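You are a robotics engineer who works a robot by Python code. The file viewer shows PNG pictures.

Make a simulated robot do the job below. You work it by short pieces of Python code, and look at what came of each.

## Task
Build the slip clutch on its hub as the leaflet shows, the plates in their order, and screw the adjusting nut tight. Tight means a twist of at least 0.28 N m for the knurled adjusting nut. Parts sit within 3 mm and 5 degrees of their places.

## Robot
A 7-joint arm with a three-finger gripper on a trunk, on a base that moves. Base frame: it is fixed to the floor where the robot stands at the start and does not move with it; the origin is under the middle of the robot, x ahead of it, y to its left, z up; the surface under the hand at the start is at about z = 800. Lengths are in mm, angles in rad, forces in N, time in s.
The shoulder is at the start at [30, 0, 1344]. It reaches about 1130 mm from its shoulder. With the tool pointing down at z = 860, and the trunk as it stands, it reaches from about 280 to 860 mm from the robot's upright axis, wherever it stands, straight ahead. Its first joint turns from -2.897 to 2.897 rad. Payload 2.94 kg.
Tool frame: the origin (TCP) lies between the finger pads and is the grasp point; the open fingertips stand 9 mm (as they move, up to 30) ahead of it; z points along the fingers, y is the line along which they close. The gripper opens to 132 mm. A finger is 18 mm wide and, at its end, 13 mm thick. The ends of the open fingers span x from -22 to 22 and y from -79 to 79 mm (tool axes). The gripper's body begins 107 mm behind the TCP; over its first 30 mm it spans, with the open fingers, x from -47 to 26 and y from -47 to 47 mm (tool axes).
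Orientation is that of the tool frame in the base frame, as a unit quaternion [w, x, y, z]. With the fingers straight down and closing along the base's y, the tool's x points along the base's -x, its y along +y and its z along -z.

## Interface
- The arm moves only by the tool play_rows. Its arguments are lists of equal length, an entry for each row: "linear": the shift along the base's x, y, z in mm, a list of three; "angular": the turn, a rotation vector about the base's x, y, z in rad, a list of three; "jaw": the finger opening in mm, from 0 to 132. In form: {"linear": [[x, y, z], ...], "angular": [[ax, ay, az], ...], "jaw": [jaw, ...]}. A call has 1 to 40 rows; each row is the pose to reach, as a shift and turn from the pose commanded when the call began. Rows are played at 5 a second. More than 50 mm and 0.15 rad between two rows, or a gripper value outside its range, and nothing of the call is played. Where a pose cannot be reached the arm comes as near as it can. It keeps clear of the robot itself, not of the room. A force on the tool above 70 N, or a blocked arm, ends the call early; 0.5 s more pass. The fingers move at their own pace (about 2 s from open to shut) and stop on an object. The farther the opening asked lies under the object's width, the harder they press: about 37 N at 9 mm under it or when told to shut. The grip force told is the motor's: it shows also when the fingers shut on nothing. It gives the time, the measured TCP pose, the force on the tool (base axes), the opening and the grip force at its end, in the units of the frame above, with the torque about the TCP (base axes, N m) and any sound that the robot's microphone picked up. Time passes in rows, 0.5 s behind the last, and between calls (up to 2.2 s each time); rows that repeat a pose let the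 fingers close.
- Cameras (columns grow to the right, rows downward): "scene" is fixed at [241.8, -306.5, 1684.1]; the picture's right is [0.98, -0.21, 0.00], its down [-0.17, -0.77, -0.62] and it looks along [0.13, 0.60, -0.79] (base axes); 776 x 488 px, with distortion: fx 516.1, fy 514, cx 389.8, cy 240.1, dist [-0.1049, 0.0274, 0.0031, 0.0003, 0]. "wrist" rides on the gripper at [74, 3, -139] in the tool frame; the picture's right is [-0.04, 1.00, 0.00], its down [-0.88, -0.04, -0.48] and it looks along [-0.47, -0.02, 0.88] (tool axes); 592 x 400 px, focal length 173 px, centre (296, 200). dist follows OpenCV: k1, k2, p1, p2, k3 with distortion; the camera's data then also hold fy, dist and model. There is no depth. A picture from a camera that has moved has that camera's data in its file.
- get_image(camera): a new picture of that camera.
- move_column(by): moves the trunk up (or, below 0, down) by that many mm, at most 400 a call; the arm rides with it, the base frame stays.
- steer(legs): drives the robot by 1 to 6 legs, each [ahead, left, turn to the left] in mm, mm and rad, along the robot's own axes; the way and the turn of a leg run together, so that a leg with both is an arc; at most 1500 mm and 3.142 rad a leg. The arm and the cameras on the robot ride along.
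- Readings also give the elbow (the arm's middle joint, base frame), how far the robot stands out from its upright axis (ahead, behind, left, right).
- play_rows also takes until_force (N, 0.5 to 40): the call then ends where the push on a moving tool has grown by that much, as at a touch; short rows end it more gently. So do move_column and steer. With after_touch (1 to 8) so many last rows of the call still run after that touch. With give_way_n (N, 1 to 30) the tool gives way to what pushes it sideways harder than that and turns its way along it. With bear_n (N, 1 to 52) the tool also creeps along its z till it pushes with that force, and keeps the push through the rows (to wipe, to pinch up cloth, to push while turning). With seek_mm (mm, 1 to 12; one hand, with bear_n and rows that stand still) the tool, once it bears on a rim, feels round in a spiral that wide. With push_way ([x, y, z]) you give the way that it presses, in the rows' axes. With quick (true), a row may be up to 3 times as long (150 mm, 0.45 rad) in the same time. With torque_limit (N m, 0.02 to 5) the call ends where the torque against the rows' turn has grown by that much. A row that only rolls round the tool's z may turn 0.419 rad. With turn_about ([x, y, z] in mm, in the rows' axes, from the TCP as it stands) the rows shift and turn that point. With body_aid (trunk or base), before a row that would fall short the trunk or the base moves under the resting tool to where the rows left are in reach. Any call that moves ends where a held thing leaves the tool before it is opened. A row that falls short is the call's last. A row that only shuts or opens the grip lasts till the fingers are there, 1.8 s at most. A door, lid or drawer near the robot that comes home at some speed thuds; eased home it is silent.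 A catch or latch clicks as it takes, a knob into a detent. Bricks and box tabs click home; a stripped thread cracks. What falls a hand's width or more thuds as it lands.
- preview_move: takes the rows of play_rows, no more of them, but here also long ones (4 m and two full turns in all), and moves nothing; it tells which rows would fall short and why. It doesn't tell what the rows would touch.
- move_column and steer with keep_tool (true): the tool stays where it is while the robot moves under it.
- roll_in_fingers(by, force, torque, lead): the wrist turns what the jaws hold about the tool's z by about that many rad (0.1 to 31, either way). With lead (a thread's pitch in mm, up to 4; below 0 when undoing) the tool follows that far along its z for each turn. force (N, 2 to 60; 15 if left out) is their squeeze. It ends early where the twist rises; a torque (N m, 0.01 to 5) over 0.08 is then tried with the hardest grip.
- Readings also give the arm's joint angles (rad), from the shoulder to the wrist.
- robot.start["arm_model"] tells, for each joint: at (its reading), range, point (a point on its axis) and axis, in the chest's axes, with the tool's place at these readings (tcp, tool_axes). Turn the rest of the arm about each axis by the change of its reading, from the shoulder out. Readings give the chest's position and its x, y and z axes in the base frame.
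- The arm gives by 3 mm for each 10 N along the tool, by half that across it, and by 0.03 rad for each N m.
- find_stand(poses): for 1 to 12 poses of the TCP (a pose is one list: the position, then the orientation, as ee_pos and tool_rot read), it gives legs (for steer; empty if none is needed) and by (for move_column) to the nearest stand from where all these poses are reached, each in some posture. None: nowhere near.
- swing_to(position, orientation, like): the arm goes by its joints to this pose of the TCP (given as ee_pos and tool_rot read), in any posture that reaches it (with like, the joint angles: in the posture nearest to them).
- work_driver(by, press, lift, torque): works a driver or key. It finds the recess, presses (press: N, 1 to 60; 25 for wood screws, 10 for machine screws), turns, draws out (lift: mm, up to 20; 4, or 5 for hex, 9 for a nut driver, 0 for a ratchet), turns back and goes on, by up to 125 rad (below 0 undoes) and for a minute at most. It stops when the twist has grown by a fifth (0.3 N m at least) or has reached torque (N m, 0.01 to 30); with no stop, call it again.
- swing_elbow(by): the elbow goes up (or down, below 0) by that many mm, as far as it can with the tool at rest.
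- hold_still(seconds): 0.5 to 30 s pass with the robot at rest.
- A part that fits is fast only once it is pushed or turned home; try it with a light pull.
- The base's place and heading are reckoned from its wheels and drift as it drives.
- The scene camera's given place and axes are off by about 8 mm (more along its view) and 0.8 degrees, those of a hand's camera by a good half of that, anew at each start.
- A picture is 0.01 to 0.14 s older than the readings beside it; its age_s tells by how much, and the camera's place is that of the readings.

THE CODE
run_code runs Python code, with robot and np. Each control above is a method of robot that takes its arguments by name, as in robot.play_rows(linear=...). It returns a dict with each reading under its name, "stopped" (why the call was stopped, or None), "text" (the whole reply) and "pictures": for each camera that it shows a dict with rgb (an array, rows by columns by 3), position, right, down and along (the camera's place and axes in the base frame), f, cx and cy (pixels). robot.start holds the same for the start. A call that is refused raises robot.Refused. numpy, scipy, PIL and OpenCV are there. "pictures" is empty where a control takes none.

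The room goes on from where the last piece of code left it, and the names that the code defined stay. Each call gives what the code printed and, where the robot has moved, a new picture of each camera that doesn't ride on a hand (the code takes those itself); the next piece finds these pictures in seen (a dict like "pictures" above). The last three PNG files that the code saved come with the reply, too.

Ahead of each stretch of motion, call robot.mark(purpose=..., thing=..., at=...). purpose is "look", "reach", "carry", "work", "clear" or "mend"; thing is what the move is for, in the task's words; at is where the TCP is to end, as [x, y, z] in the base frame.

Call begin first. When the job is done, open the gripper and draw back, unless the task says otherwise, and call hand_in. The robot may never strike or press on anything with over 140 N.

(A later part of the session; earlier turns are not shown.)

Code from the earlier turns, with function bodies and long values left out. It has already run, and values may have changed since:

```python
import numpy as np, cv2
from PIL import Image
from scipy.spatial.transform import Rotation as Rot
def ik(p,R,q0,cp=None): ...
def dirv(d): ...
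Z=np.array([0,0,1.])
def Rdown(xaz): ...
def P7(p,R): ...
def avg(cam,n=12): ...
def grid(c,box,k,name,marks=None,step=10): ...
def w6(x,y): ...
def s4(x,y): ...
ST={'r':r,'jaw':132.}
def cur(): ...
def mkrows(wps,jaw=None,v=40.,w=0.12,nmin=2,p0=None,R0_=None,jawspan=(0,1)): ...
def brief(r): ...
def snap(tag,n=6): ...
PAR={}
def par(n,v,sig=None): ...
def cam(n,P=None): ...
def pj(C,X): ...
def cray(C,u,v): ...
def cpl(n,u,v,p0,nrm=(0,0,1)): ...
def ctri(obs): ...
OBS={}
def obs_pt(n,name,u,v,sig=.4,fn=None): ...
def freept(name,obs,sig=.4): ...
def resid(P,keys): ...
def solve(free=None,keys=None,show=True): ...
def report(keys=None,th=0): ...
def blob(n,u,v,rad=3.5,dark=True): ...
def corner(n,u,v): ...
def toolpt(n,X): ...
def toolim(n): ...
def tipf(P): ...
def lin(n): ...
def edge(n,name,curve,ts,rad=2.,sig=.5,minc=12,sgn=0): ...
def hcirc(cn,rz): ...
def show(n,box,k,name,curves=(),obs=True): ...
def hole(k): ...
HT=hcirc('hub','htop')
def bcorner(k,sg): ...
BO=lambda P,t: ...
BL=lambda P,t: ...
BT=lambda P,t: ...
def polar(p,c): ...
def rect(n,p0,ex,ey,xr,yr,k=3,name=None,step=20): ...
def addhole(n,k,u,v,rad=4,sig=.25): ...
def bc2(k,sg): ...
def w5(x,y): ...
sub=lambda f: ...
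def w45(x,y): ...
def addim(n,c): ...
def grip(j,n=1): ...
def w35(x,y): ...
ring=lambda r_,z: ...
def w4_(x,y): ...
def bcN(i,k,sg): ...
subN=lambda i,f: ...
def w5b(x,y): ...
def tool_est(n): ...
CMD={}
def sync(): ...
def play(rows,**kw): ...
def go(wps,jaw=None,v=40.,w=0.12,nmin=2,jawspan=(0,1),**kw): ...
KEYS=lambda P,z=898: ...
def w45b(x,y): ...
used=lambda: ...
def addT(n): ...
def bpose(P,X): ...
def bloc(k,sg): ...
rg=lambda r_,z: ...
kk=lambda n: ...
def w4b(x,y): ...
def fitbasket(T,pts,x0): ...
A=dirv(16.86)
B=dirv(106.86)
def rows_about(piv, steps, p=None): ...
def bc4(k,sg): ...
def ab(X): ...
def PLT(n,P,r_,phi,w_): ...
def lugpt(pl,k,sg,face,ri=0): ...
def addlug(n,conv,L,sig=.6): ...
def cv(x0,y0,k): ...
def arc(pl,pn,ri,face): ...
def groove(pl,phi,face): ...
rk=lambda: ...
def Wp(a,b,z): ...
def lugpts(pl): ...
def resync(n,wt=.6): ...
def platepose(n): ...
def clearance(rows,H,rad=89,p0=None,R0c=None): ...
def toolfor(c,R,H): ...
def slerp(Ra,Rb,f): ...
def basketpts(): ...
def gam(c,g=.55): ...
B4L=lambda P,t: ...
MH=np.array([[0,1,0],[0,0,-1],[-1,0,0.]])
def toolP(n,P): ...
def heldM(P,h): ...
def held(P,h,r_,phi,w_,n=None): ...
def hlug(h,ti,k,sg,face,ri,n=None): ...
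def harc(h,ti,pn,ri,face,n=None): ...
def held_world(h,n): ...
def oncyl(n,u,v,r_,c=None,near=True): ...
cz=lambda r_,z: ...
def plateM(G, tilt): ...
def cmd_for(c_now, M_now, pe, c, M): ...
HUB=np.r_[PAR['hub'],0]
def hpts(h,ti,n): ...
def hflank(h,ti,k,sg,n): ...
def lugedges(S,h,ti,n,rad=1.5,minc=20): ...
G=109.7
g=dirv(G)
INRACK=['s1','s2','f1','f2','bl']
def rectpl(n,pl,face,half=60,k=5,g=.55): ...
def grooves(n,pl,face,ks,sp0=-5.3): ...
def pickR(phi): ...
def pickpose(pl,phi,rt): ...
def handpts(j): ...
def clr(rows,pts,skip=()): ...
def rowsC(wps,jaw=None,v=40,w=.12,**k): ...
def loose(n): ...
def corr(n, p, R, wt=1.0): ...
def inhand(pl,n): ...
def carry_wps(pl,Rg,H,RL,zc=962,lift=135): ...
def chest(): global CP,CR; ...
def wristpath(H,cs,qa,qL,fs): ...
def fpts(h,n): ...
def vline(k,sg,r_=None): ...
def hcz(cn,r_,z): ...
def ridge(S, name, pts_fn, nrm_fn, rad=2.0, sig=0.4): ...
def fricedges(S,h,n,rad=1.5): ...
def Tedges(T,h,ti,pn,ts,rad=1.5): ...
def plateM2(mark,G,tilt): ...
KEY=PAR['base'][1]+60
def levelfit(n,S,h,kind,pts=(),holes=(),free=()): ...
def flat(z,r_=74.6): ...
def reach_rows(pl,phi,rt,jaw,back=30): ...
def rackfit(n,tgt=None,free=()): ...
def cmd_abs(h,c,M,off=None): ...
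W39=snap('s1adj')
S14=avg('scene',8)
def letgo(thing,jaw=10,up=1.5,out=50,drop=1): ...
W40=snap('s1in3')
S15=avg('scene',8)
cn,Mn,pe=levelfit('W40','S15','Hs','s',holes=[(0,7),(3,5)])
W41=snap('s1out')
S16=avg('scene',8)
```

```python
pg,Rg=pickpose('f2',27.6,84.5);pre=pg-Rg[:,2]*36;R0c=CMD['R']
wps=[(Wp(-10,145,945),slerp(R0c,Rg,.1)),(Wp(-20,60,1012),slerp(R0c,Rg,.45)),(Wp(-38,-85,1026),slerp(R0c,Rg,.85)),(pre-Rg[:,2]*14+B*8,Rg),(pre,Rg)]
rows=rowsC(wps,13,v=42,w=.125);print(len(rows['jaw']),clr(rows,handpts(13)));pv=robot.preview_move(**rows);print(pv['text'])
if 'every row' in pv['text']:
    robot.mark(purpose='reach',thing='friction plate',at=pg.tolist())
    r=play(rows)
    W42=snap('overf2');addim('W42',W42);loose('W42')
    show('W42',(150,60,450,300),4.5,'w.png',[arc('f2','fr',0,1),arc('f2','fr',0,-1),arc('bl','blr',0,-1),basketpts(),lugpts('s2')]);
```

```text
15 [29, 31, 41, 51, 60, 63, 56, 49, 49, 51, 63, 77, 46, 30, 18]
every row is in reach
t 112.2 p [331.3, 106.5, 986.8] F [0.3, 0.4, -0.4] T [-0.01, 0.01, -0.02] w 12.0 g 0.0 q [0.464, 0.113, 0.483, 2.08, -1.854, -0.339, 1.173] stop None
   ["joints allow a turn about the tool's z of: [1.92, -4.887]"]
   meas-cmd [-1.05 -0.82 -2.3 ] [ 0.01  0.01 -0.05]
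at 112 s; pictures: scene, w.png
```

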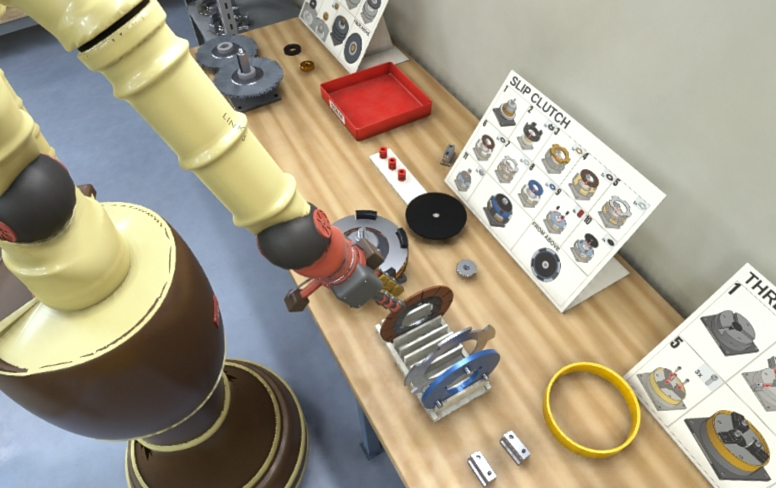

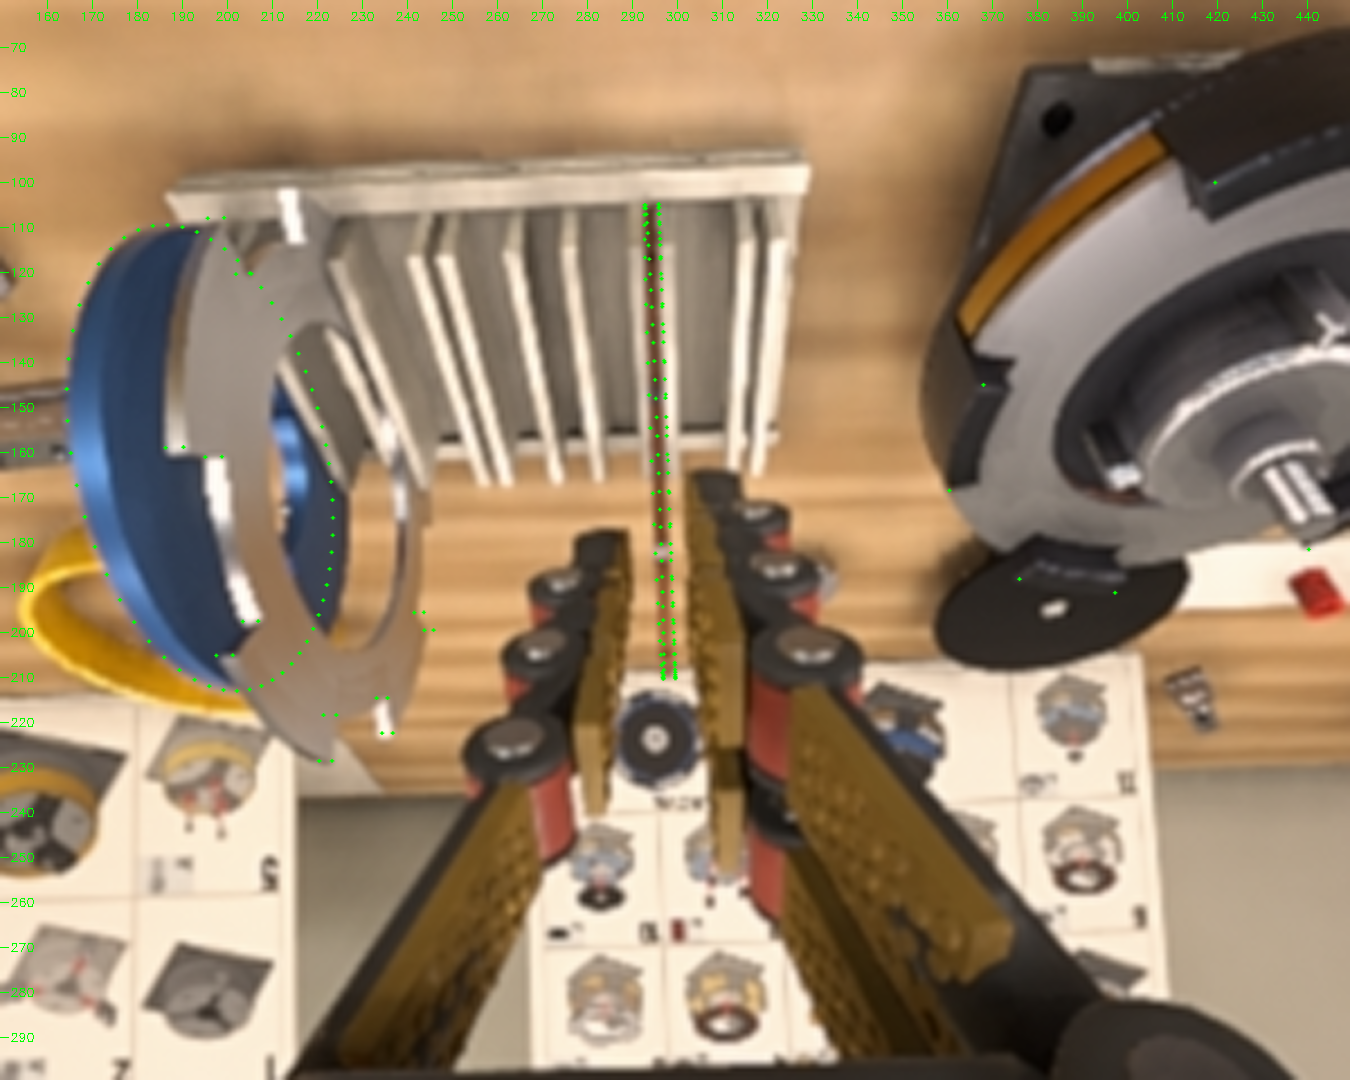

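```python
def rackfit2(n):
    u,v=pj(cam(n),hole(1)(PAR))[0];addhole(n,1,u,v,6,.5)
    for it in range(3):
        edge(n,'blm',arc('bl','blr',0,-1),np.r_[0:100:7],minc=15,rad=2 if it==0 else 1.3)
        edge(n,'f2o',arc('f2','fr',0,1),np.r_[-15:20:6,35:50:5,62:80:6],minc=15,rad=1.5);edge(n,'f2m',arc('f2','fr',0,-1),np.r_[-15:20:6,35:50:5,62:80:6],minc=15,rad=1.5)
        solve(free=['dp_'+n],keys=kk(n),show=it==2)
    report(kk(n));pe,Re=tool_est(n);print('true-cmd',pe-CMD['p'],Rot.from_matrix(Re@CMD['R'].T).as_rotvec(degrees=True))
rackfit2('W42')
r=go([corr('W42',pg,Rg,.3)],v=6,until_force=6)
if r['stopped'] is None:
    W43=snap('atf2');addim('W43',W43);loose('W43');rackfit2('W43')
    H=inhand('f2','W43');dy=H[0][1]*B*.8
    r=play(dict(linear=[dy.tolist()]*2,angular=[[0,0,0]]*2,jaw=[ST['jaw'],0]) if abs(H[0][1])>.8 else dict(linear=[[0,0,0]],angular=[[0,0,0]],jaw=[0]))
    W44=snap('f2grip');addim('W44',W44)
    H=(H[0]*[1,0,1],H[1]);INRACK.remove('f2')
    RL=plateM(G,2)@MH.T
    chest();qn=np.array(ST['r']['joint angles'])
    qa,e=ik(CMD['p']+Z*45,CMD['R'],qn);print(qa,e)
    pL=toolfor(Wp(0,-1,962),RL,H);qL,e=ik(pL,RL,np.array([-0.805,0.7,0.6,1.5,-1.126,1.676,1.323]));print(qL,e)
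    c=PAR['f2']
    mid=wristpath(H,[Wp(c[0],-175,965),Wp(c[0],-160,1000),Wp(10,-120,1025),Wp(6,-68,1022),Wp(2,-24,992)],qa,qL,[.07,.17,.33,.55,.8])
    wps=[(CMD['p']+Z*10,CMD['R']),(CMD['p']+Z*45,CMD['R'])]+mid+[(pL,RL),(pL-Z*44,RL)]
    rows=rowsC(wps,None,v=36,w=.12);print(len(rows['jaw']),clearance(rows,H,75));print(robot.preview_move(**rows)['text'])
    Image.fromarray(np.hstack([grid(W43,(240,70,350,260),5,None),grid(W44,(240,70,350,260),5,None)])).save('a.png')
```

```text
dp_W42 [-0.79, -0.13, 0.35, 0.0, 0.0, 0.0] +- [0.45, 0.45, 0.48, 0.0, 0.0, 0.0]
[(('W42', 'h2'), 2, 0.33), (('W42', 'blm'), 15, 0.17), (('W42', 'f2o'), 12, 0.21), (('W42', 'f2m'), 12, 0.22)]
true-cmd [ 0.28 -0.54 -3.21] [-0.07  0.18 -0.08]
t 114.4 p [348.3, 113.2, 957.8] F [0.4, 0.7, -0.2] T [-0.01, 0.03, -0.01] w 12.0 g 0.0 q [0.433, 0.143, 0.578, 1.993, -1.73, -0.319, 1.073] stop None
   ["joints allow a turn about the tool's z of: [2.094, -4.887]"]
   meas-cmd [ 0.08  0.88 -0.36] [ 0.1   0.08 -0.04]
dp_W43 [0.13, -0.64, -0.61, -0.0, 0.0, 0.0] +- [0.4, 0.38, 0.43, 0.0, 0.0, 0.0]
[(('W43', 'h2'), 2, 0.21), (('W43', 'blm'), 15, 0.15), (('W43', 'f2o'), 10, 0.27), (('W43', 'f2m'), 11, 0.28)]
true-cmd [ 1.25  0.45 -1.63] [0.03 0.17 0.  ]
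in hand [ 0.69 -0.37 83.31] [ 0.01 32.7   0.01]
t 115.4 p [347.1, 112.5, 956.6] F [0.6, 0.0, 0.0] T [-0.06, 0.01, -0.05] w 3.9 g 35.1 q [0.435, 0.141, 0.579, 1.993, -1.73, -0.318, 1.072] stop None
   ['mean force: [0.12, -0.06, -0.04]', "joints allow a turn about the tool's z of: [2.094, -4.887]"]
   meas-cmd [-1.12  0.18 -1.56] [ 0.09  0.19 -0.04]
[ 0.43  0.15  0.41  2.08 -1.96 -0.34  1.31] 0.0009716416378281917
[-0.8   0.73  0.64  1.53 -1.12  1.64  1.35] 2.7369871076612112e-05
[ 0.34  0.04  0.39  2.17 -1.9  -0.2   1.31] [[ -24.4 -164.9 1037.8]] [ 0.48 -0.12]
[ 0.2  -0.06  0.37  2.25 -1.81 -0.    1.32] [[ -24.8 -138.3 1069.9]] [ 0.48 -0.26]
[-0.07 -0.14  0.38  2.33 -1.68  0.32  1.32] [[ -27.9  -84.7 1090. ]] [ 0.47 -0.42]
[-0.45 -0.04  0.44  2.27 -1.49  0.75  1.33] [[ -25.6  -15.5 1078.2]] [ 0.39 -0.63]
[-0.76  0.33  0.58  1.96 -1.28  1.25  1.34] [[ -18.2   50.5 1023.5]] [ 0.25 -0.89]
18 [104, 104, 101, 102, 106, 119, 123, 109, 99, 90, 81, 73, 65, 57, 50, 45, 38, 38]
every row is in reach
at 115 s; pictures: scene, a.png
```

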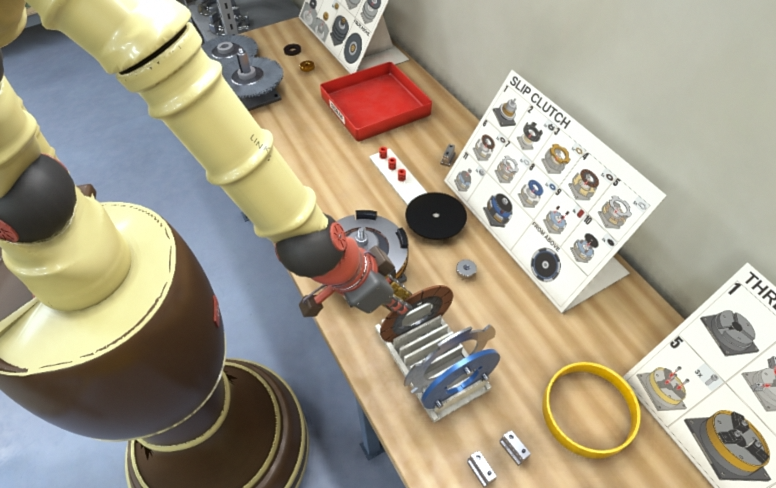

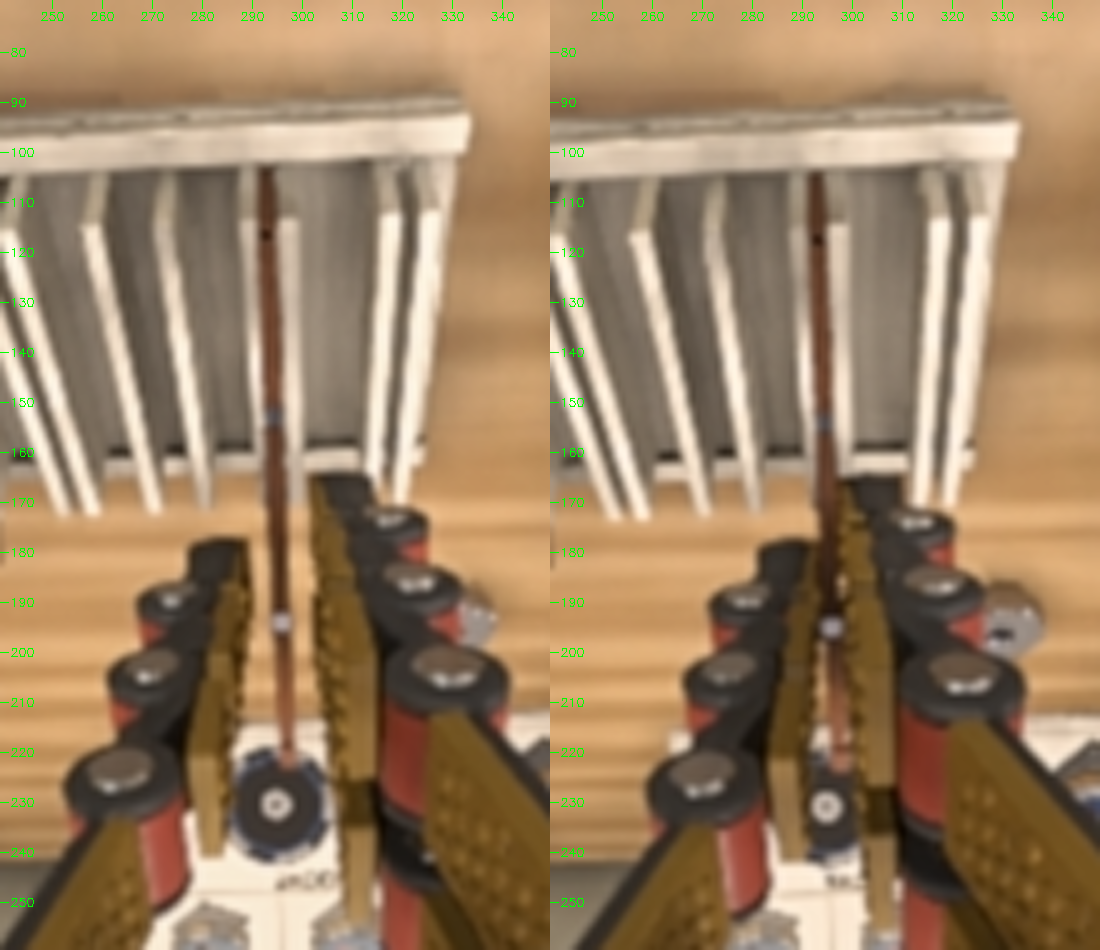

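```python
robot.mark(purpose='carry',thing='friction plate',at=toolfor(Wp(0,0,894),RL,H).tolist())
r=play(rows)
W45=snap('f2low');addim('W45',W45);loose('W45');S17=avg('scene',8);addim('S17',S17)
par('Hf2',np.r_[H[0]+[0,.7,0],Rot.from_matrix(H[1]@MH.T).as_rotvec(degrees=True)+[-1.4,0,0]],[1,.6,.8,1,.7,.7])
addT('W45')
cn,Mn,pe=levelfit('W45','S17','Hf2','f',holes=[(0,7),(3,5)],free=['Hf2'])
Tedges('T45','Hf2',2,'fr',np.r_[62:108:5]);cn,Mn,pe=levelfit('W45','S17','Hf2','f',free=['Hf2'])
show('W45',(250,60,430,260),6,'a.png',[basketpts(),HT,fpts('Hf2','W45')]);
show('S17',(310,190,410,285),10,'b.png',[fpts('Hf2','W45'),KEYS(PAR,900)]);
```

```text
t 119.5 p [291.9, 373.9, 919.7] F [-0.1, -0.4, -3.9] T [0.17, 0.05, 0.0] w 3.9 g 35.5 q [-0.806, 0.93, 0.412, 1.649, -1.108, 1.592, 1.442] stop None
   ["joints allow a turn about the tool's z of: [1.571, -4.363]"]
   meas-cmd [ 0.23  2.47 -1.21] [0.43 0.22 0.19]
dp_W45 [0.67, 0.21, -0.66, 0.0, -0.0, 0.0] +- [0.51, 0.53, 0.58, 0.0, 0.0, 0.0]
Hf2 [0.23, 0.89, 84.19, -1.65, 32.78, -0.2] +- [0.48, 0.56, 0.63, 0.5, 0.28, 0.46]
[(('W45', 'h1'), 2, 0.32), (('W45', 'h4'), 2, 0.52), (('S17', 'Hf2l'), 13, 0.17), (('S17', 'Hf2o'), 9, 0.21), (('S17', 'Hf2g'), 11, 0.09)]
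centre rel hub [  1.69  -0.54 915.11] mark az 77.21 up a,b (deg) [-0.12 -4.19]
true-cmd [ 0.28  1.13 -1.15]
dp_W45 [0.69, 0.19, -0.7, 0.0, 0.0, 0.0] +- [0.51, 0.52, 0.57, 0.0, 0.0, 0.0]
Hf2 [0.25, 0.89, 84.15, -1.83, 32.76, -0.26] +- [0.47, 0.42, 0.63, 0.38, 0.27, 0.33]
[(('W45', 'h1'), 2, 0.32), (('W45', 'h4'), 2, 0.53), (('S17', 'Hf2l'), 13, 0.15), (('S17', 'Hf2o'), 9, 0.23), (('S17', 'Hf2g'), 11, 0.09)]
centre rel hub [  1.69  -0.52 915.1 ] mark az 77.23 up a,b (deg) [-0.1  -4.36]
true-cmd [ 0.3   1.12 -1.18]
at 119 s; pictures: scene, a.png, b.png
```

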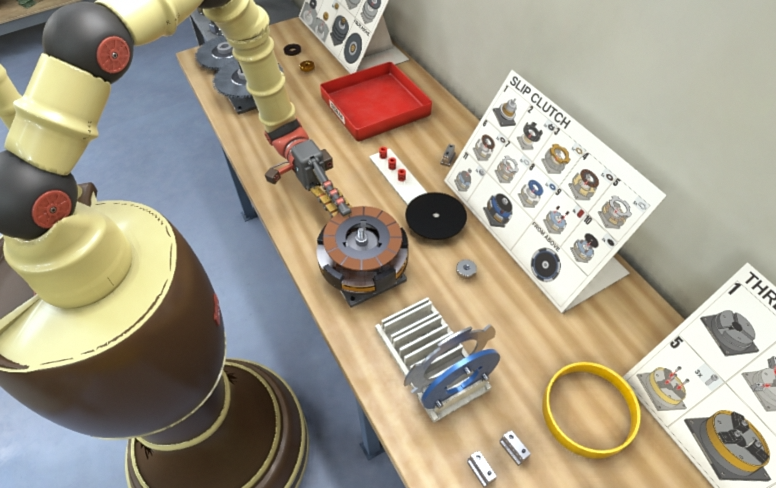

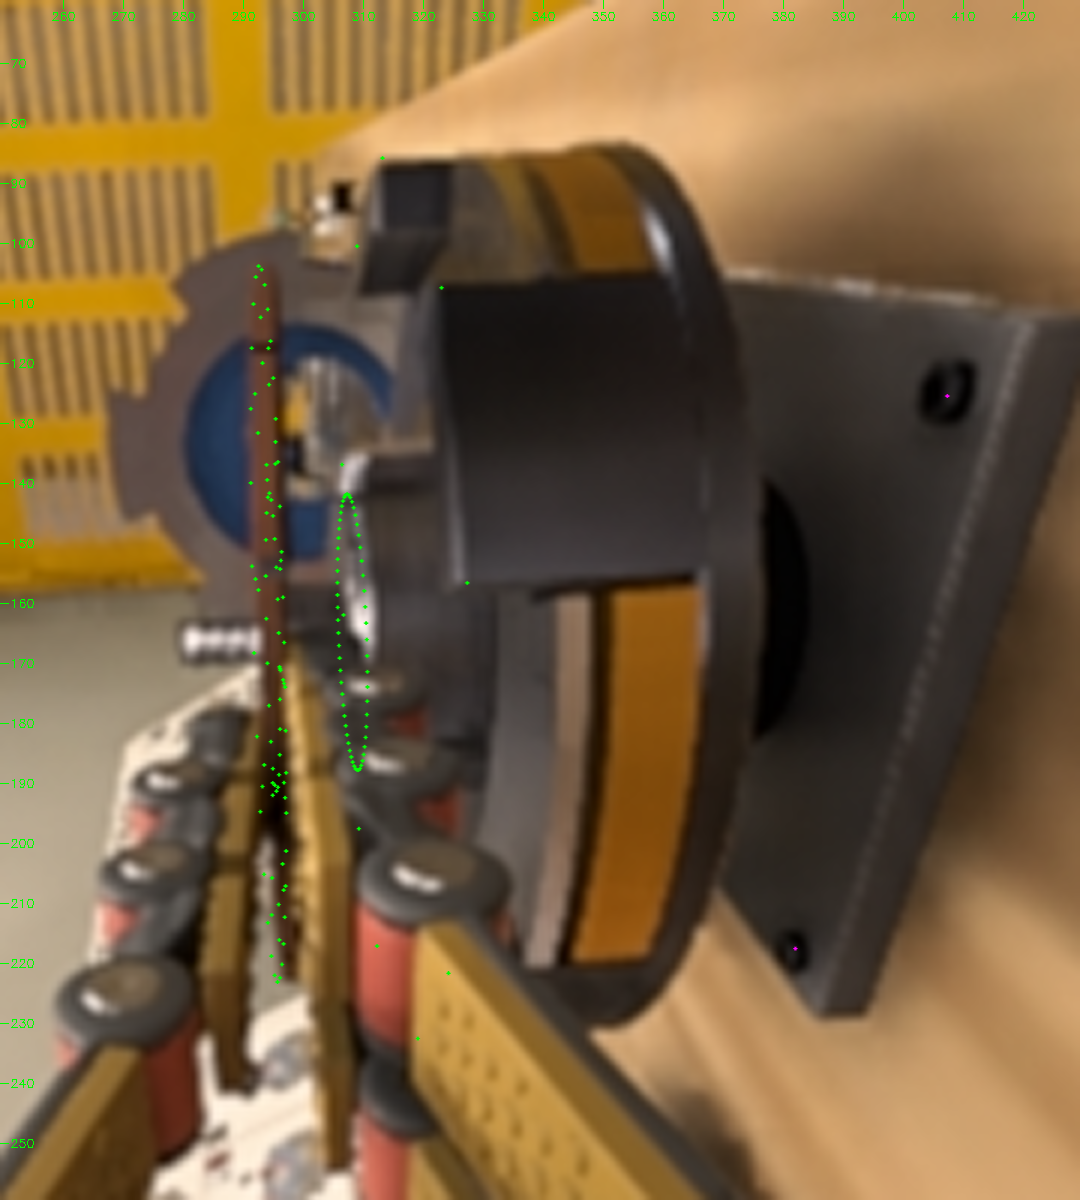

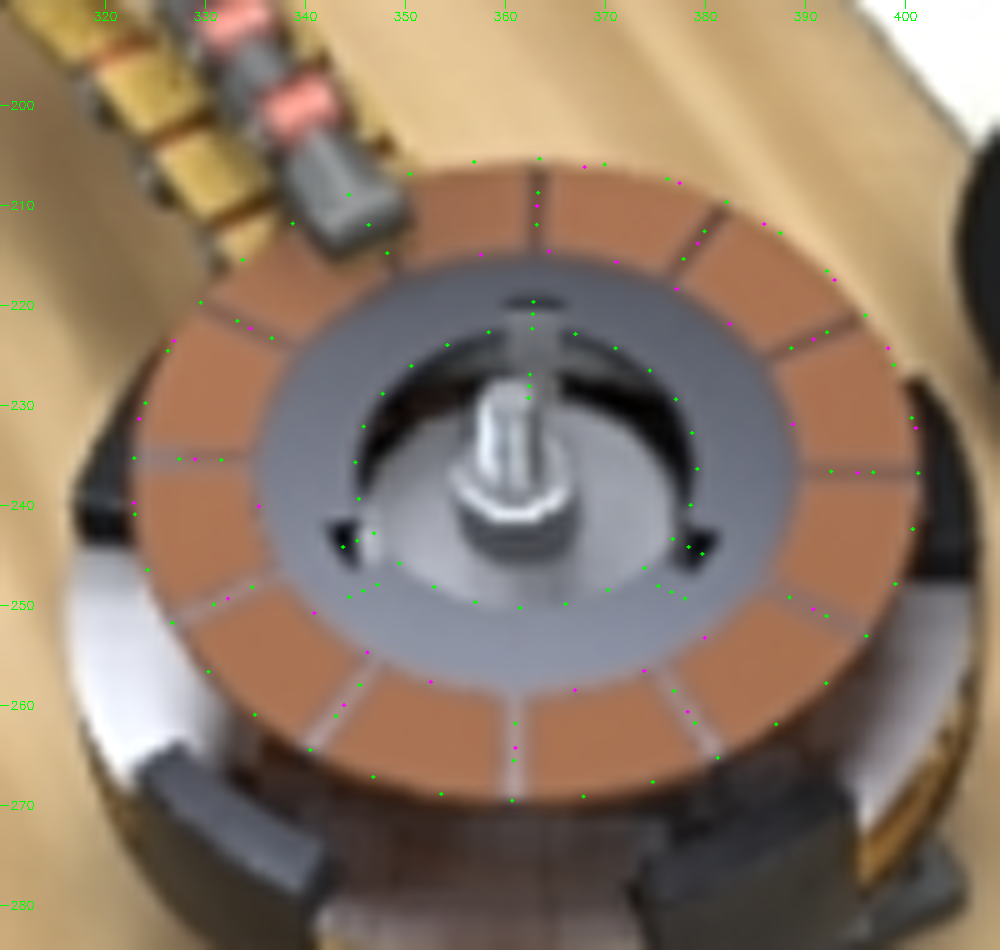

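```python
AX0=HUB-.1*A-.1*B
r=go([cmd_for(cn,Mn,pe,AX0+Z*909,plateM2(KEY,G,4.2)),cmd_for(cn,Mn,pe,AX0+Z*901,plateM2(KEY,G,4.5)),cmd_for(cn,Mn,pe,AX0+Z*895,plateM2(KEY,G,5.3))],v=2.4,w=.02,until_force=6)
W46=snap('f2in');addim('W46',W46);loose('W46');S18=avg('scene',8);addim('S18',S18)
cn,Mn,pe=levelfit('W46','S18','Hf2','f',holes=[(0,7),(3,5)])
grid(gam(W46),(250,60,430,260),5,'a.png');
show('S18',(310,195,410,290),10,'b.png',[fpts('Hf2','W46'),KEYS(PAR,900)],obs=False);
```

```text
t 122.3 p [291.2, 372.2, 901.5] F [0.7, 3.3, -2.5] T [0.16, 0.04, 0.08] w 3.9 g 35.2 q [-0.805, 0.965, 0.417, 1.618, -1.1, 1.58, 1.449] stop None
   ["joints allow a turn about the tool's z of: [1.571, -4.363]"]
   meas-cmd [ 0.73  0.75 -0.7 ] [ 0.17 -0.09  0.03]
dp_W46 [-0.47, 0.29, -0.52, 0.0, 0.0, -0.0] +- [0.39, 0.36, 0.53, 0.0, 0.0, 0.0]
[(('W46', 'h1'), 2, 0.37), (('W46', 'h4'), 2, 0.26), (('S18', 'Hf2l'), 13, 0.16), (('S18', 'Hf2o'), 8, 0.36), (('S18', 'Hf2g'), 11, 0.09)]
centre rel hub [ -0.42  -0.95 895.61] mark az 76.49 up a,b (deg) [ 0.03 -4.92]
true-cmd [ 0.61  0.38 -1.12]
at 122 s; pictures: scene, a.png, b.png
```

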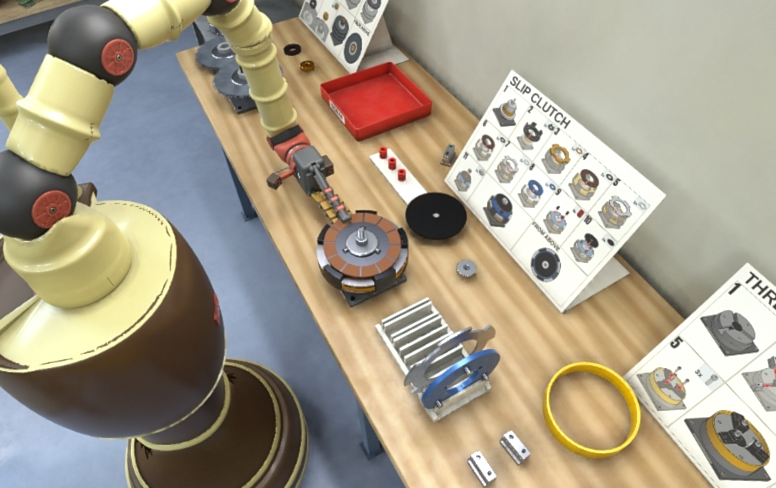

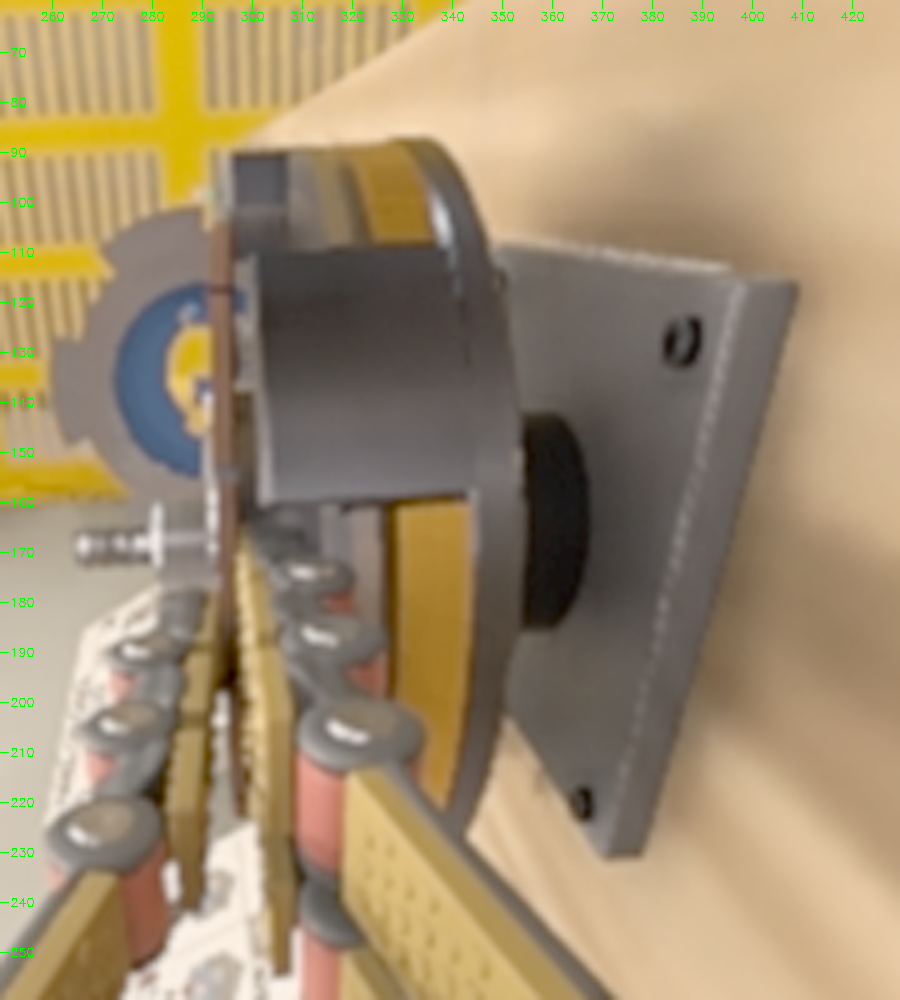

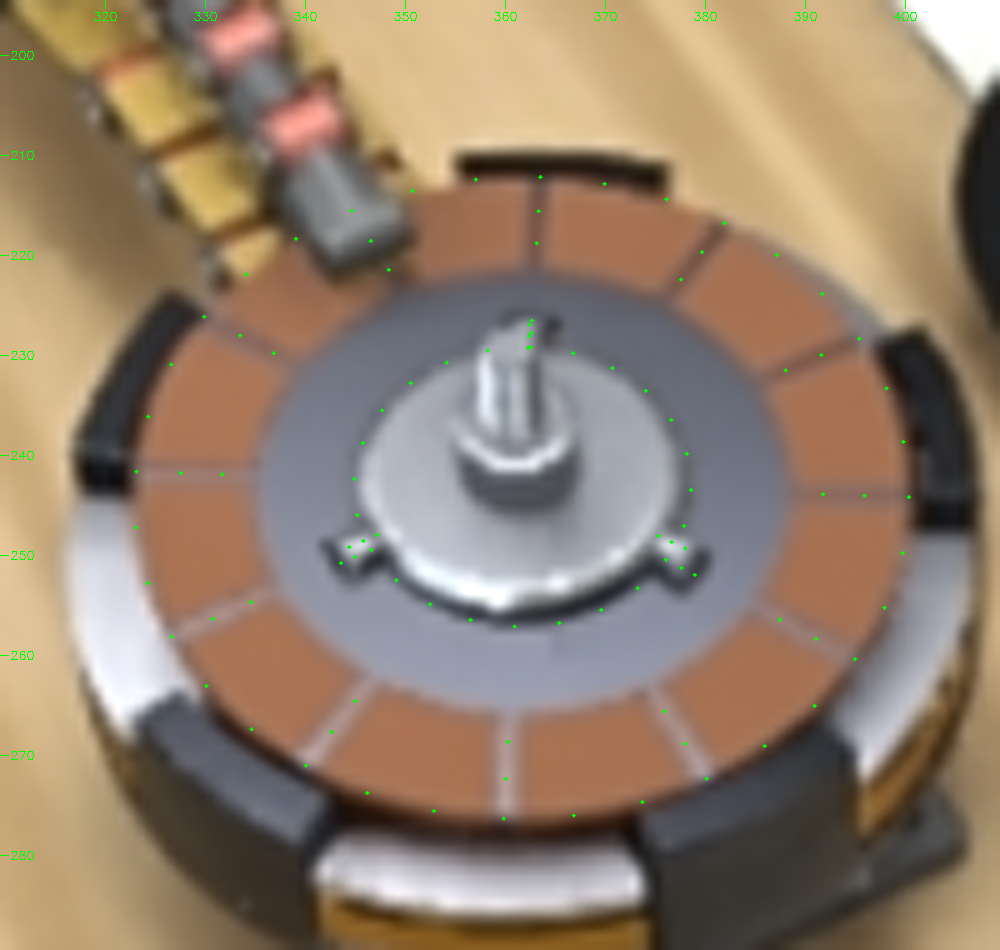

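```python
r=letgo('friction plate',up=.8,drop=4.5,out=46)
W47=snap('f2out');addim('W47',W47);S19=avg('scene',8);addim('S19',S19)
grid(gam(W47),(240,60,400,260),6,'a.png',pj(cam('W47'),flat(883)));
show('S19',(305,195,415,300),9,'b.png',[flat(883),flat(883,51.3)]);
```

```text
t 125.1 p [275.2, 414.3, 908.6] F [-0.1, -0.4, 0.2] T [-0.02, 0.01, 0.02] w 10.3 g 0.1 q [-0.878, 0.972, 0.398, 1.581, -1.028, 1.613, 1.408] stop None
   ["joints allow a turn about the tool's z of: [1.571, -4.363]"]
   meas-cmd [ 0.24 -0.46  0.6 ] [ 0.16 -0.01  0.11]
at 125 s; pictures: scene, a.png, b.png
```

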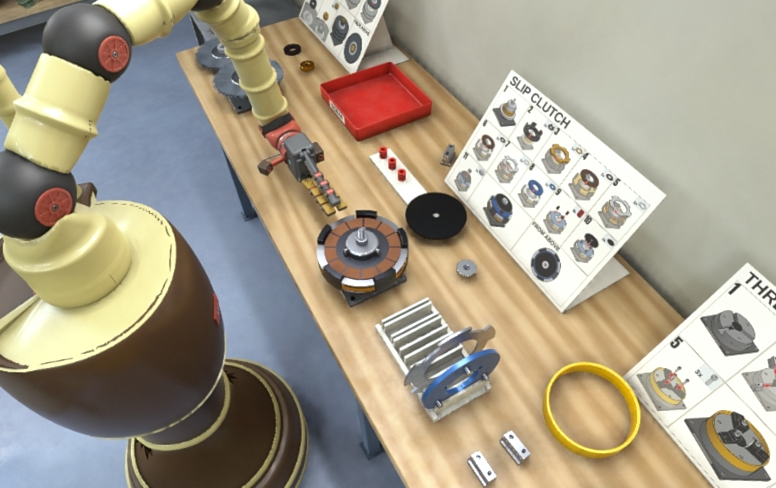

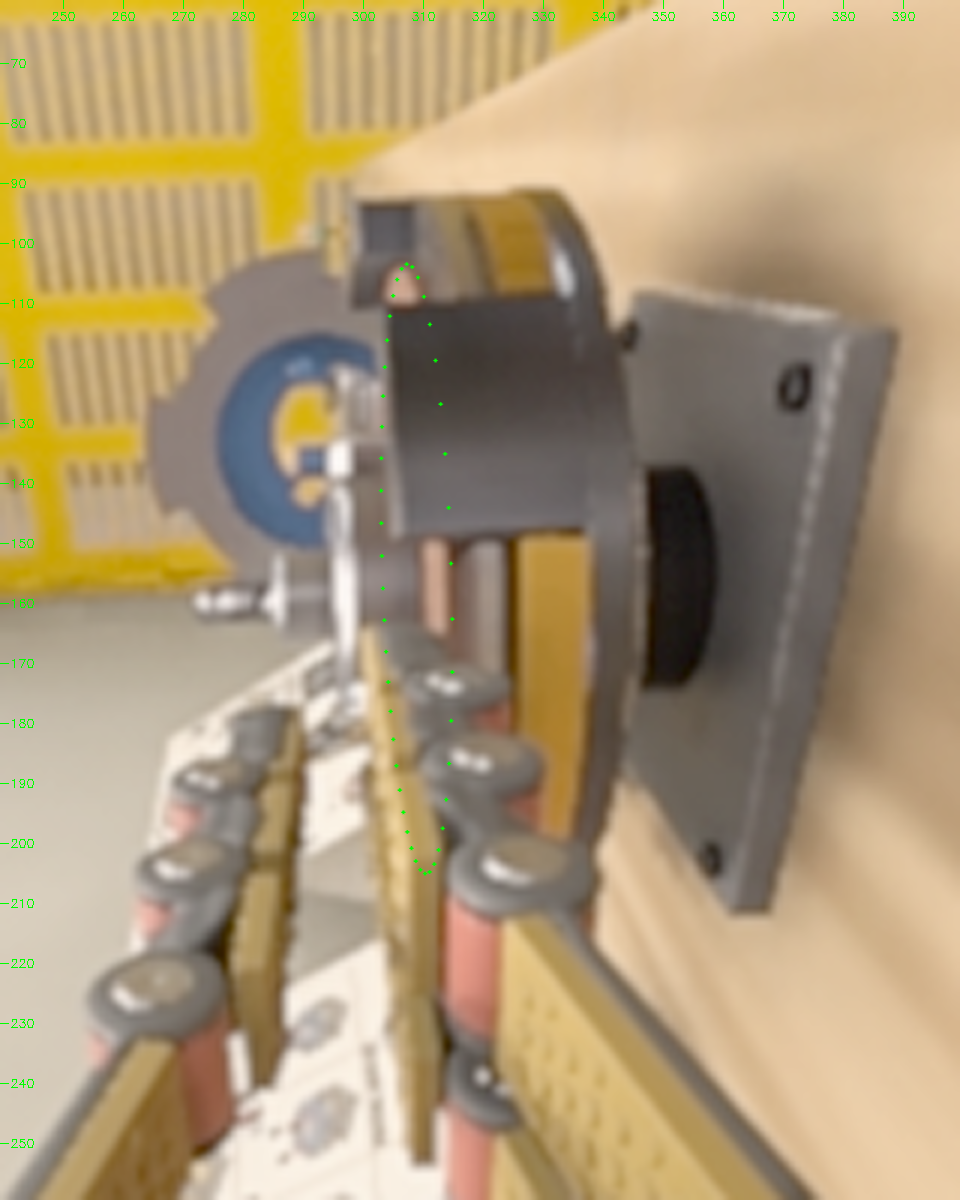

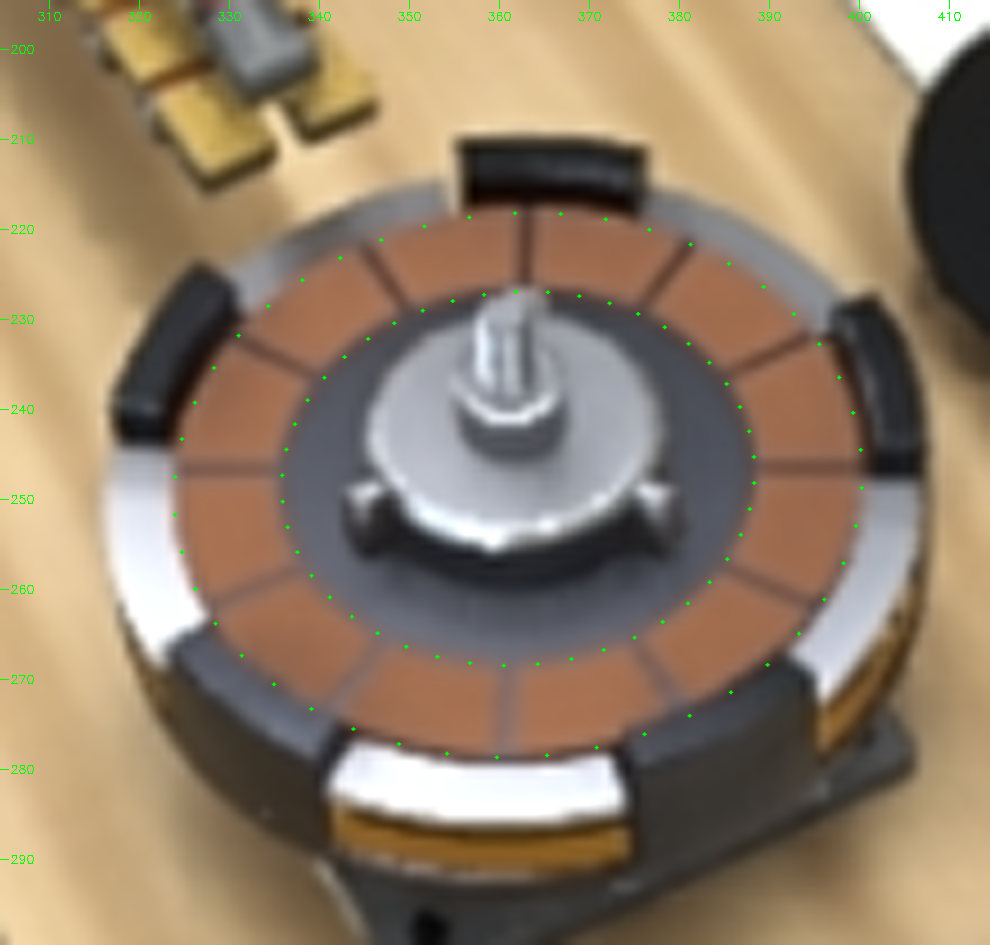

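```python
def pickpose(pl,phi,rt):
    c=PAR[pl];R_=pickR(phi);return Wp(*c[:3])-R_[:,2]*rt-B*np.radians(c[4])*55,R_
rows,pg,Rg,ok=reach_rows('s2',0,99,13)
if ok:
    robot.mark(purpose='reach',thing='steel plate',at=pg.tolist())
    r=play(rows)
    W48=snap('overs2');addim('W48',W48);loose('W48')
    rackfit('W48','s2',['s2'])
    show('W48',(190,60,490,280),4.5,'w.png',[arc('bl','blr',0,-1),basketpts(),lugpts('s2')]);
```

```text
15 [12, 18, 36, 51, 63, 56, 51, 53, 65, 93, 114, 73, 37, 24, 12]
every row is in reach
t 129.2 p [416.6, 22.6, 1019.6] F [0.7, -0.1, -0.3] T [0.02, 0.0, -0.01] w 12.0 g 0.0 q [0.387, 0.527, 0.115, 1.674, 0.005, 0.824, -0.681] stop None
   ["joints allow a turn about the tool's z of: [3.665, -2.269]"]
   meas-cmd [ 0.58 -0.47 -1.51] [ 0.31  0.28 -0.18]
dp_W48 [-0.16, -0.15, -0.66, -0.0, 0.0, -0.0] +- [0.57, 0.43, 0.62, 0.0, 0.0, 0.0]
s2 [14.66, -286.0, 892.27, -0.09, 1.14, 0.29] +- [0.15, 0.31, 0.2, 0.16, 0.24, 0.14]
[(('W48', 'caph'), 2, 0.05), (('W48', 'blm'), 17, 0.42), (('W48', 'blo'), 5, 0.4), (('W48', 's2m'), 11, 0.34), (('W48', 's2p'), 10, 0.26)]
true-cmd [ 0.84 -0.95 -2.16] [ 0.33  0.34 -0.39]
at 129 s; pictures: scene, w.png
```

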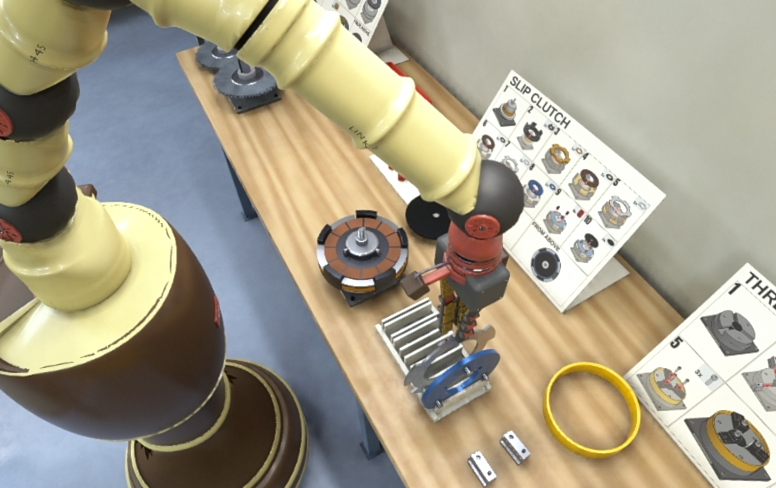

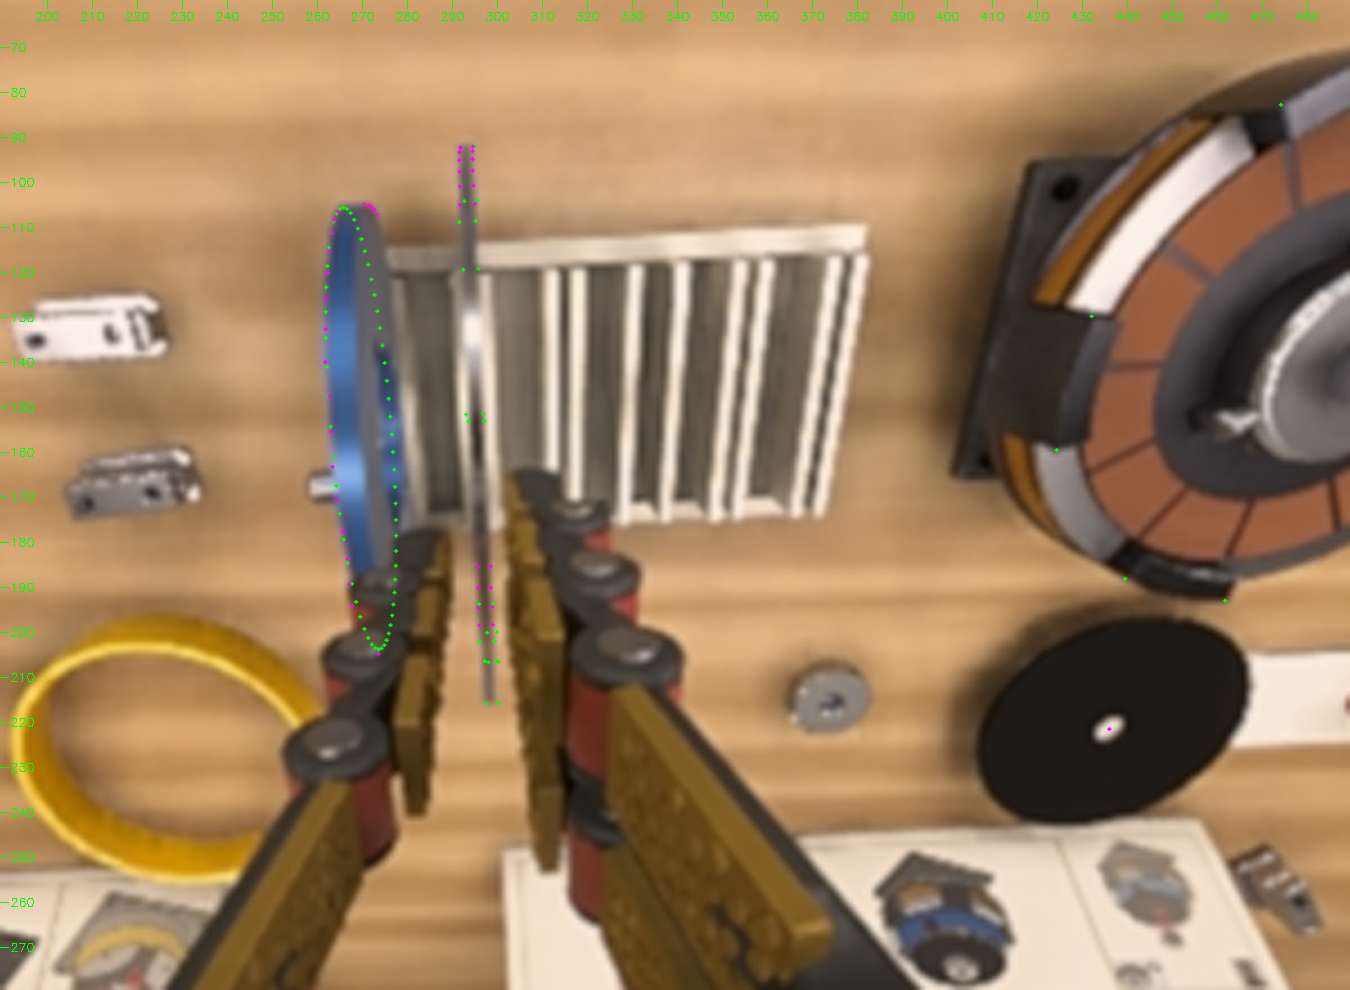

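```python
pg,Rg=pickpose('s2',0,99)
r=go([corr('W48',pg,Rg,.4)],v=6,until_force=6)
if r['stopped'] is None:
    W49=snap('ats2');addim('W49',W49);loose('W49');rackfit('W49','s2',['s2'])
    H=inhand('s2','W49');e=H[0][1]-np.radians(PAR['s2'][4])*55;dy=e*B*.7;print(e)
    r=play(dict(linear=[dy.tolist()]*2,angular=[[0,0,0]]*2,jaw=[ST['jaw'],0]) if abs(e)>1 else dict(linear=[[0,0,0]],angular=[[0,0,0]],jaw=[0]))
    W50=snap('s2grip');addim('W50',W50)
    H=(H[0]*[1,0,1],Rot.from_rotvec(Rot.from_matrix(H[1]@MH.T).as_rotvec()*[0,1,0]).as_matrix()@MH);INRACK.remove('s2')
    RL=plateM(G,2)@MH.T
    c=PAR['s2'][:3]
    wps=[(CMD['p']+Z*10,CMD['R']),(CMD['p']+Z*55,CMD['R'])]
    for f,b,z in[(.05,-262,1000),(.25,-205,1032),(.55,-130,1030),(.82,-55,1000),(1,-1.5,960),(1,-1.5,914)]:
        R_=slerp(Rg,RL,f);wps.append((toolfor(Wp(c[0]*b/c[1],b,z),R_,H),R_))
    rows=rowsC(wps,None,v=42,w=.12);cl=clearance(rows,H,89);print(len(rows['jaw']),cl);pv=robot.preview_move(**rows)['text'];print(pv)
    if 'every row' in pv and min(cl)>22 and 3<r['gripper_width']<5:
        robot.mark(purpose='carry',thing='steel plate',at=toolfor(Wp(0,0,893),RL,H).tolist())
        r=play(rows)
        W51=snap('s2low');addim('W51',W51);loose('W51');S20=avg('scene',8);addim('S20',S20)
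        par('Hs2',np.r_[H[0]+[0,1.9,0],Rot.from_matrix(H[1]@MH.T).as_rotvec(degrees=True)+[-1.6,0,0]],[1.5,.5,.8,.7,1,.5])
        cn,Mn,pe=levelfit('W51','S20','Hs2','s',holes=[(0,7),(3,5)],free=['Hs2'])
        show('W51',(250,60,430,260),5,'a.png',[basketpts(),HT,hpts('Hs2',1,'W51')]);
        show('S20',(305,190,415,295),9,'b.png',[hpts('Hs2',1,'W51'),basketpts()]);
```

```text
t 130.9 p [416.7, 23.6, 991.4] F [-0.4, -0.2, 0.2] T [0.01, 0.0, 0.05] w 12.0 g 0.1 q [0.387, 0.553, 0.14, 1.676, 0.007, 0.773, -0.681] stop None
   ["joints allow a turn about the tool's z of: [3.665, -2.269]"]
   meas-cmd [ 0.95 -0.04 -0.73] [ 0.44  0.41 -0.33]
dp_W49 [-0.37, 0.63, -0.03, 0.0, 0.0, -0.0] +- [0.53, 0.37, 0.59, 0.0, 0.0, 0.0]
s2 [14.74, -286.17, 892.27, -0.03, 1.0, 0.32] +- [0.14, 0.29, 0.18, 0.15, 0.22, 0.13]
[(('W49', 'caph'), 2, 0.27), (('W49', 'blm'), 15, 0.17), (('W49', 'blo'), 5, 0.23), (('W49', 's2m'), 11, 0.26), (('W49', 's2p'), 10, 0.25)]
true-cmd [ 0.27 -0.61 -1.59] [ 0.51  0.37 -0.54]
in hand [-0.41  0.39 98.28] [-0.57 -0.08 -0.71]
-0.5711560313483697
t 131.9 p [416.8, 23.2, 991.7] F [-0.9, 0.5, 2.4] T [-0.05, 0.08, -0.01] w 3.9 g 35.3 q [0.387, 0.552, 0.141, 1.679, 0.007, 0.764, -0.681] stop None
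   ['mean force: [-0.52, -0.28, 1.04]', "joints allow a turn about the tool's z of: [3.665, -2.269]"]
   meas-cmd [ 1.05 -0.44 -0.43] [ 0.28 -0.07 -0.46]
18 [35, 35, 37, 46, 59, 71, 84, 94, 104, 115, 128, 113, 91, 72, 58, 52, 46, 46]
every row is in reach
t 136.1 p [285.6, 386.1, 917.5] F [-0.8, -0.5, -4.0] T [0.35, 0.1, 0.0] w 3.9 g 34.7 q [-0.831, 0.935, 0.475, 1.569, -1.082, 1.588, 1.436] stop None
   ["joints allow a turn about the tool's z of: [1.571, -4.363]"]
   meas-cmd [-0.21  1.41  0.07] [1.08 0.25 0.1 ]
dp_W51 [-0.29, 0.12, -0.46, 0.0, 0.0, -0.0] +- [0.53, 0.53, 0.58, 0.0, 0.0, 0.0]
Hs2 [0.37, 1.98, 98.63, -1.79, 0.15, 0.0] +- [0.5, 0.47, 0.61, 0.33, 0.22, 0.3]
[(('W51', 'h1'), 2, 0.27), (('W51', 'h4'), 2, 0.38), (('S20', 'Hs2o'), 18, 0.33), (('S20', 'Hs2n'), 19, 0.22), (('S20', 'Hs2i'), 26, 0.46), (('S20', 'Hs2f01'), 3, 0.08), (('S20', 'Hs2f0-1'), 2, 0.22), (('S20', 'Hs2f11'), 3, 0.36), (('S20', 'Hs2f1-1'), 3, 0.27), (('S20', 'Hs2f21'), 3, 0.5), (('S20', 'Hs2f2-1'), 3, 0.5), (('S20', 'Hs2f31'), 3, 0.51), (('S20', 'Hs2f3-1'), 3, 0.52), (('S20', 'Hs2f41'), 3, 0.02), (('S20', 'Hs2f4-1'), 3, 0.08)]
centre rel hub [ -0.24  -0.34 909.59] mark az 109.69 up a,b (deg) [-0.   -4.92]
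true-cmd [-0.17  1.14 -0.47]
at 136 s; pictures: scene, a.png, b.png
```

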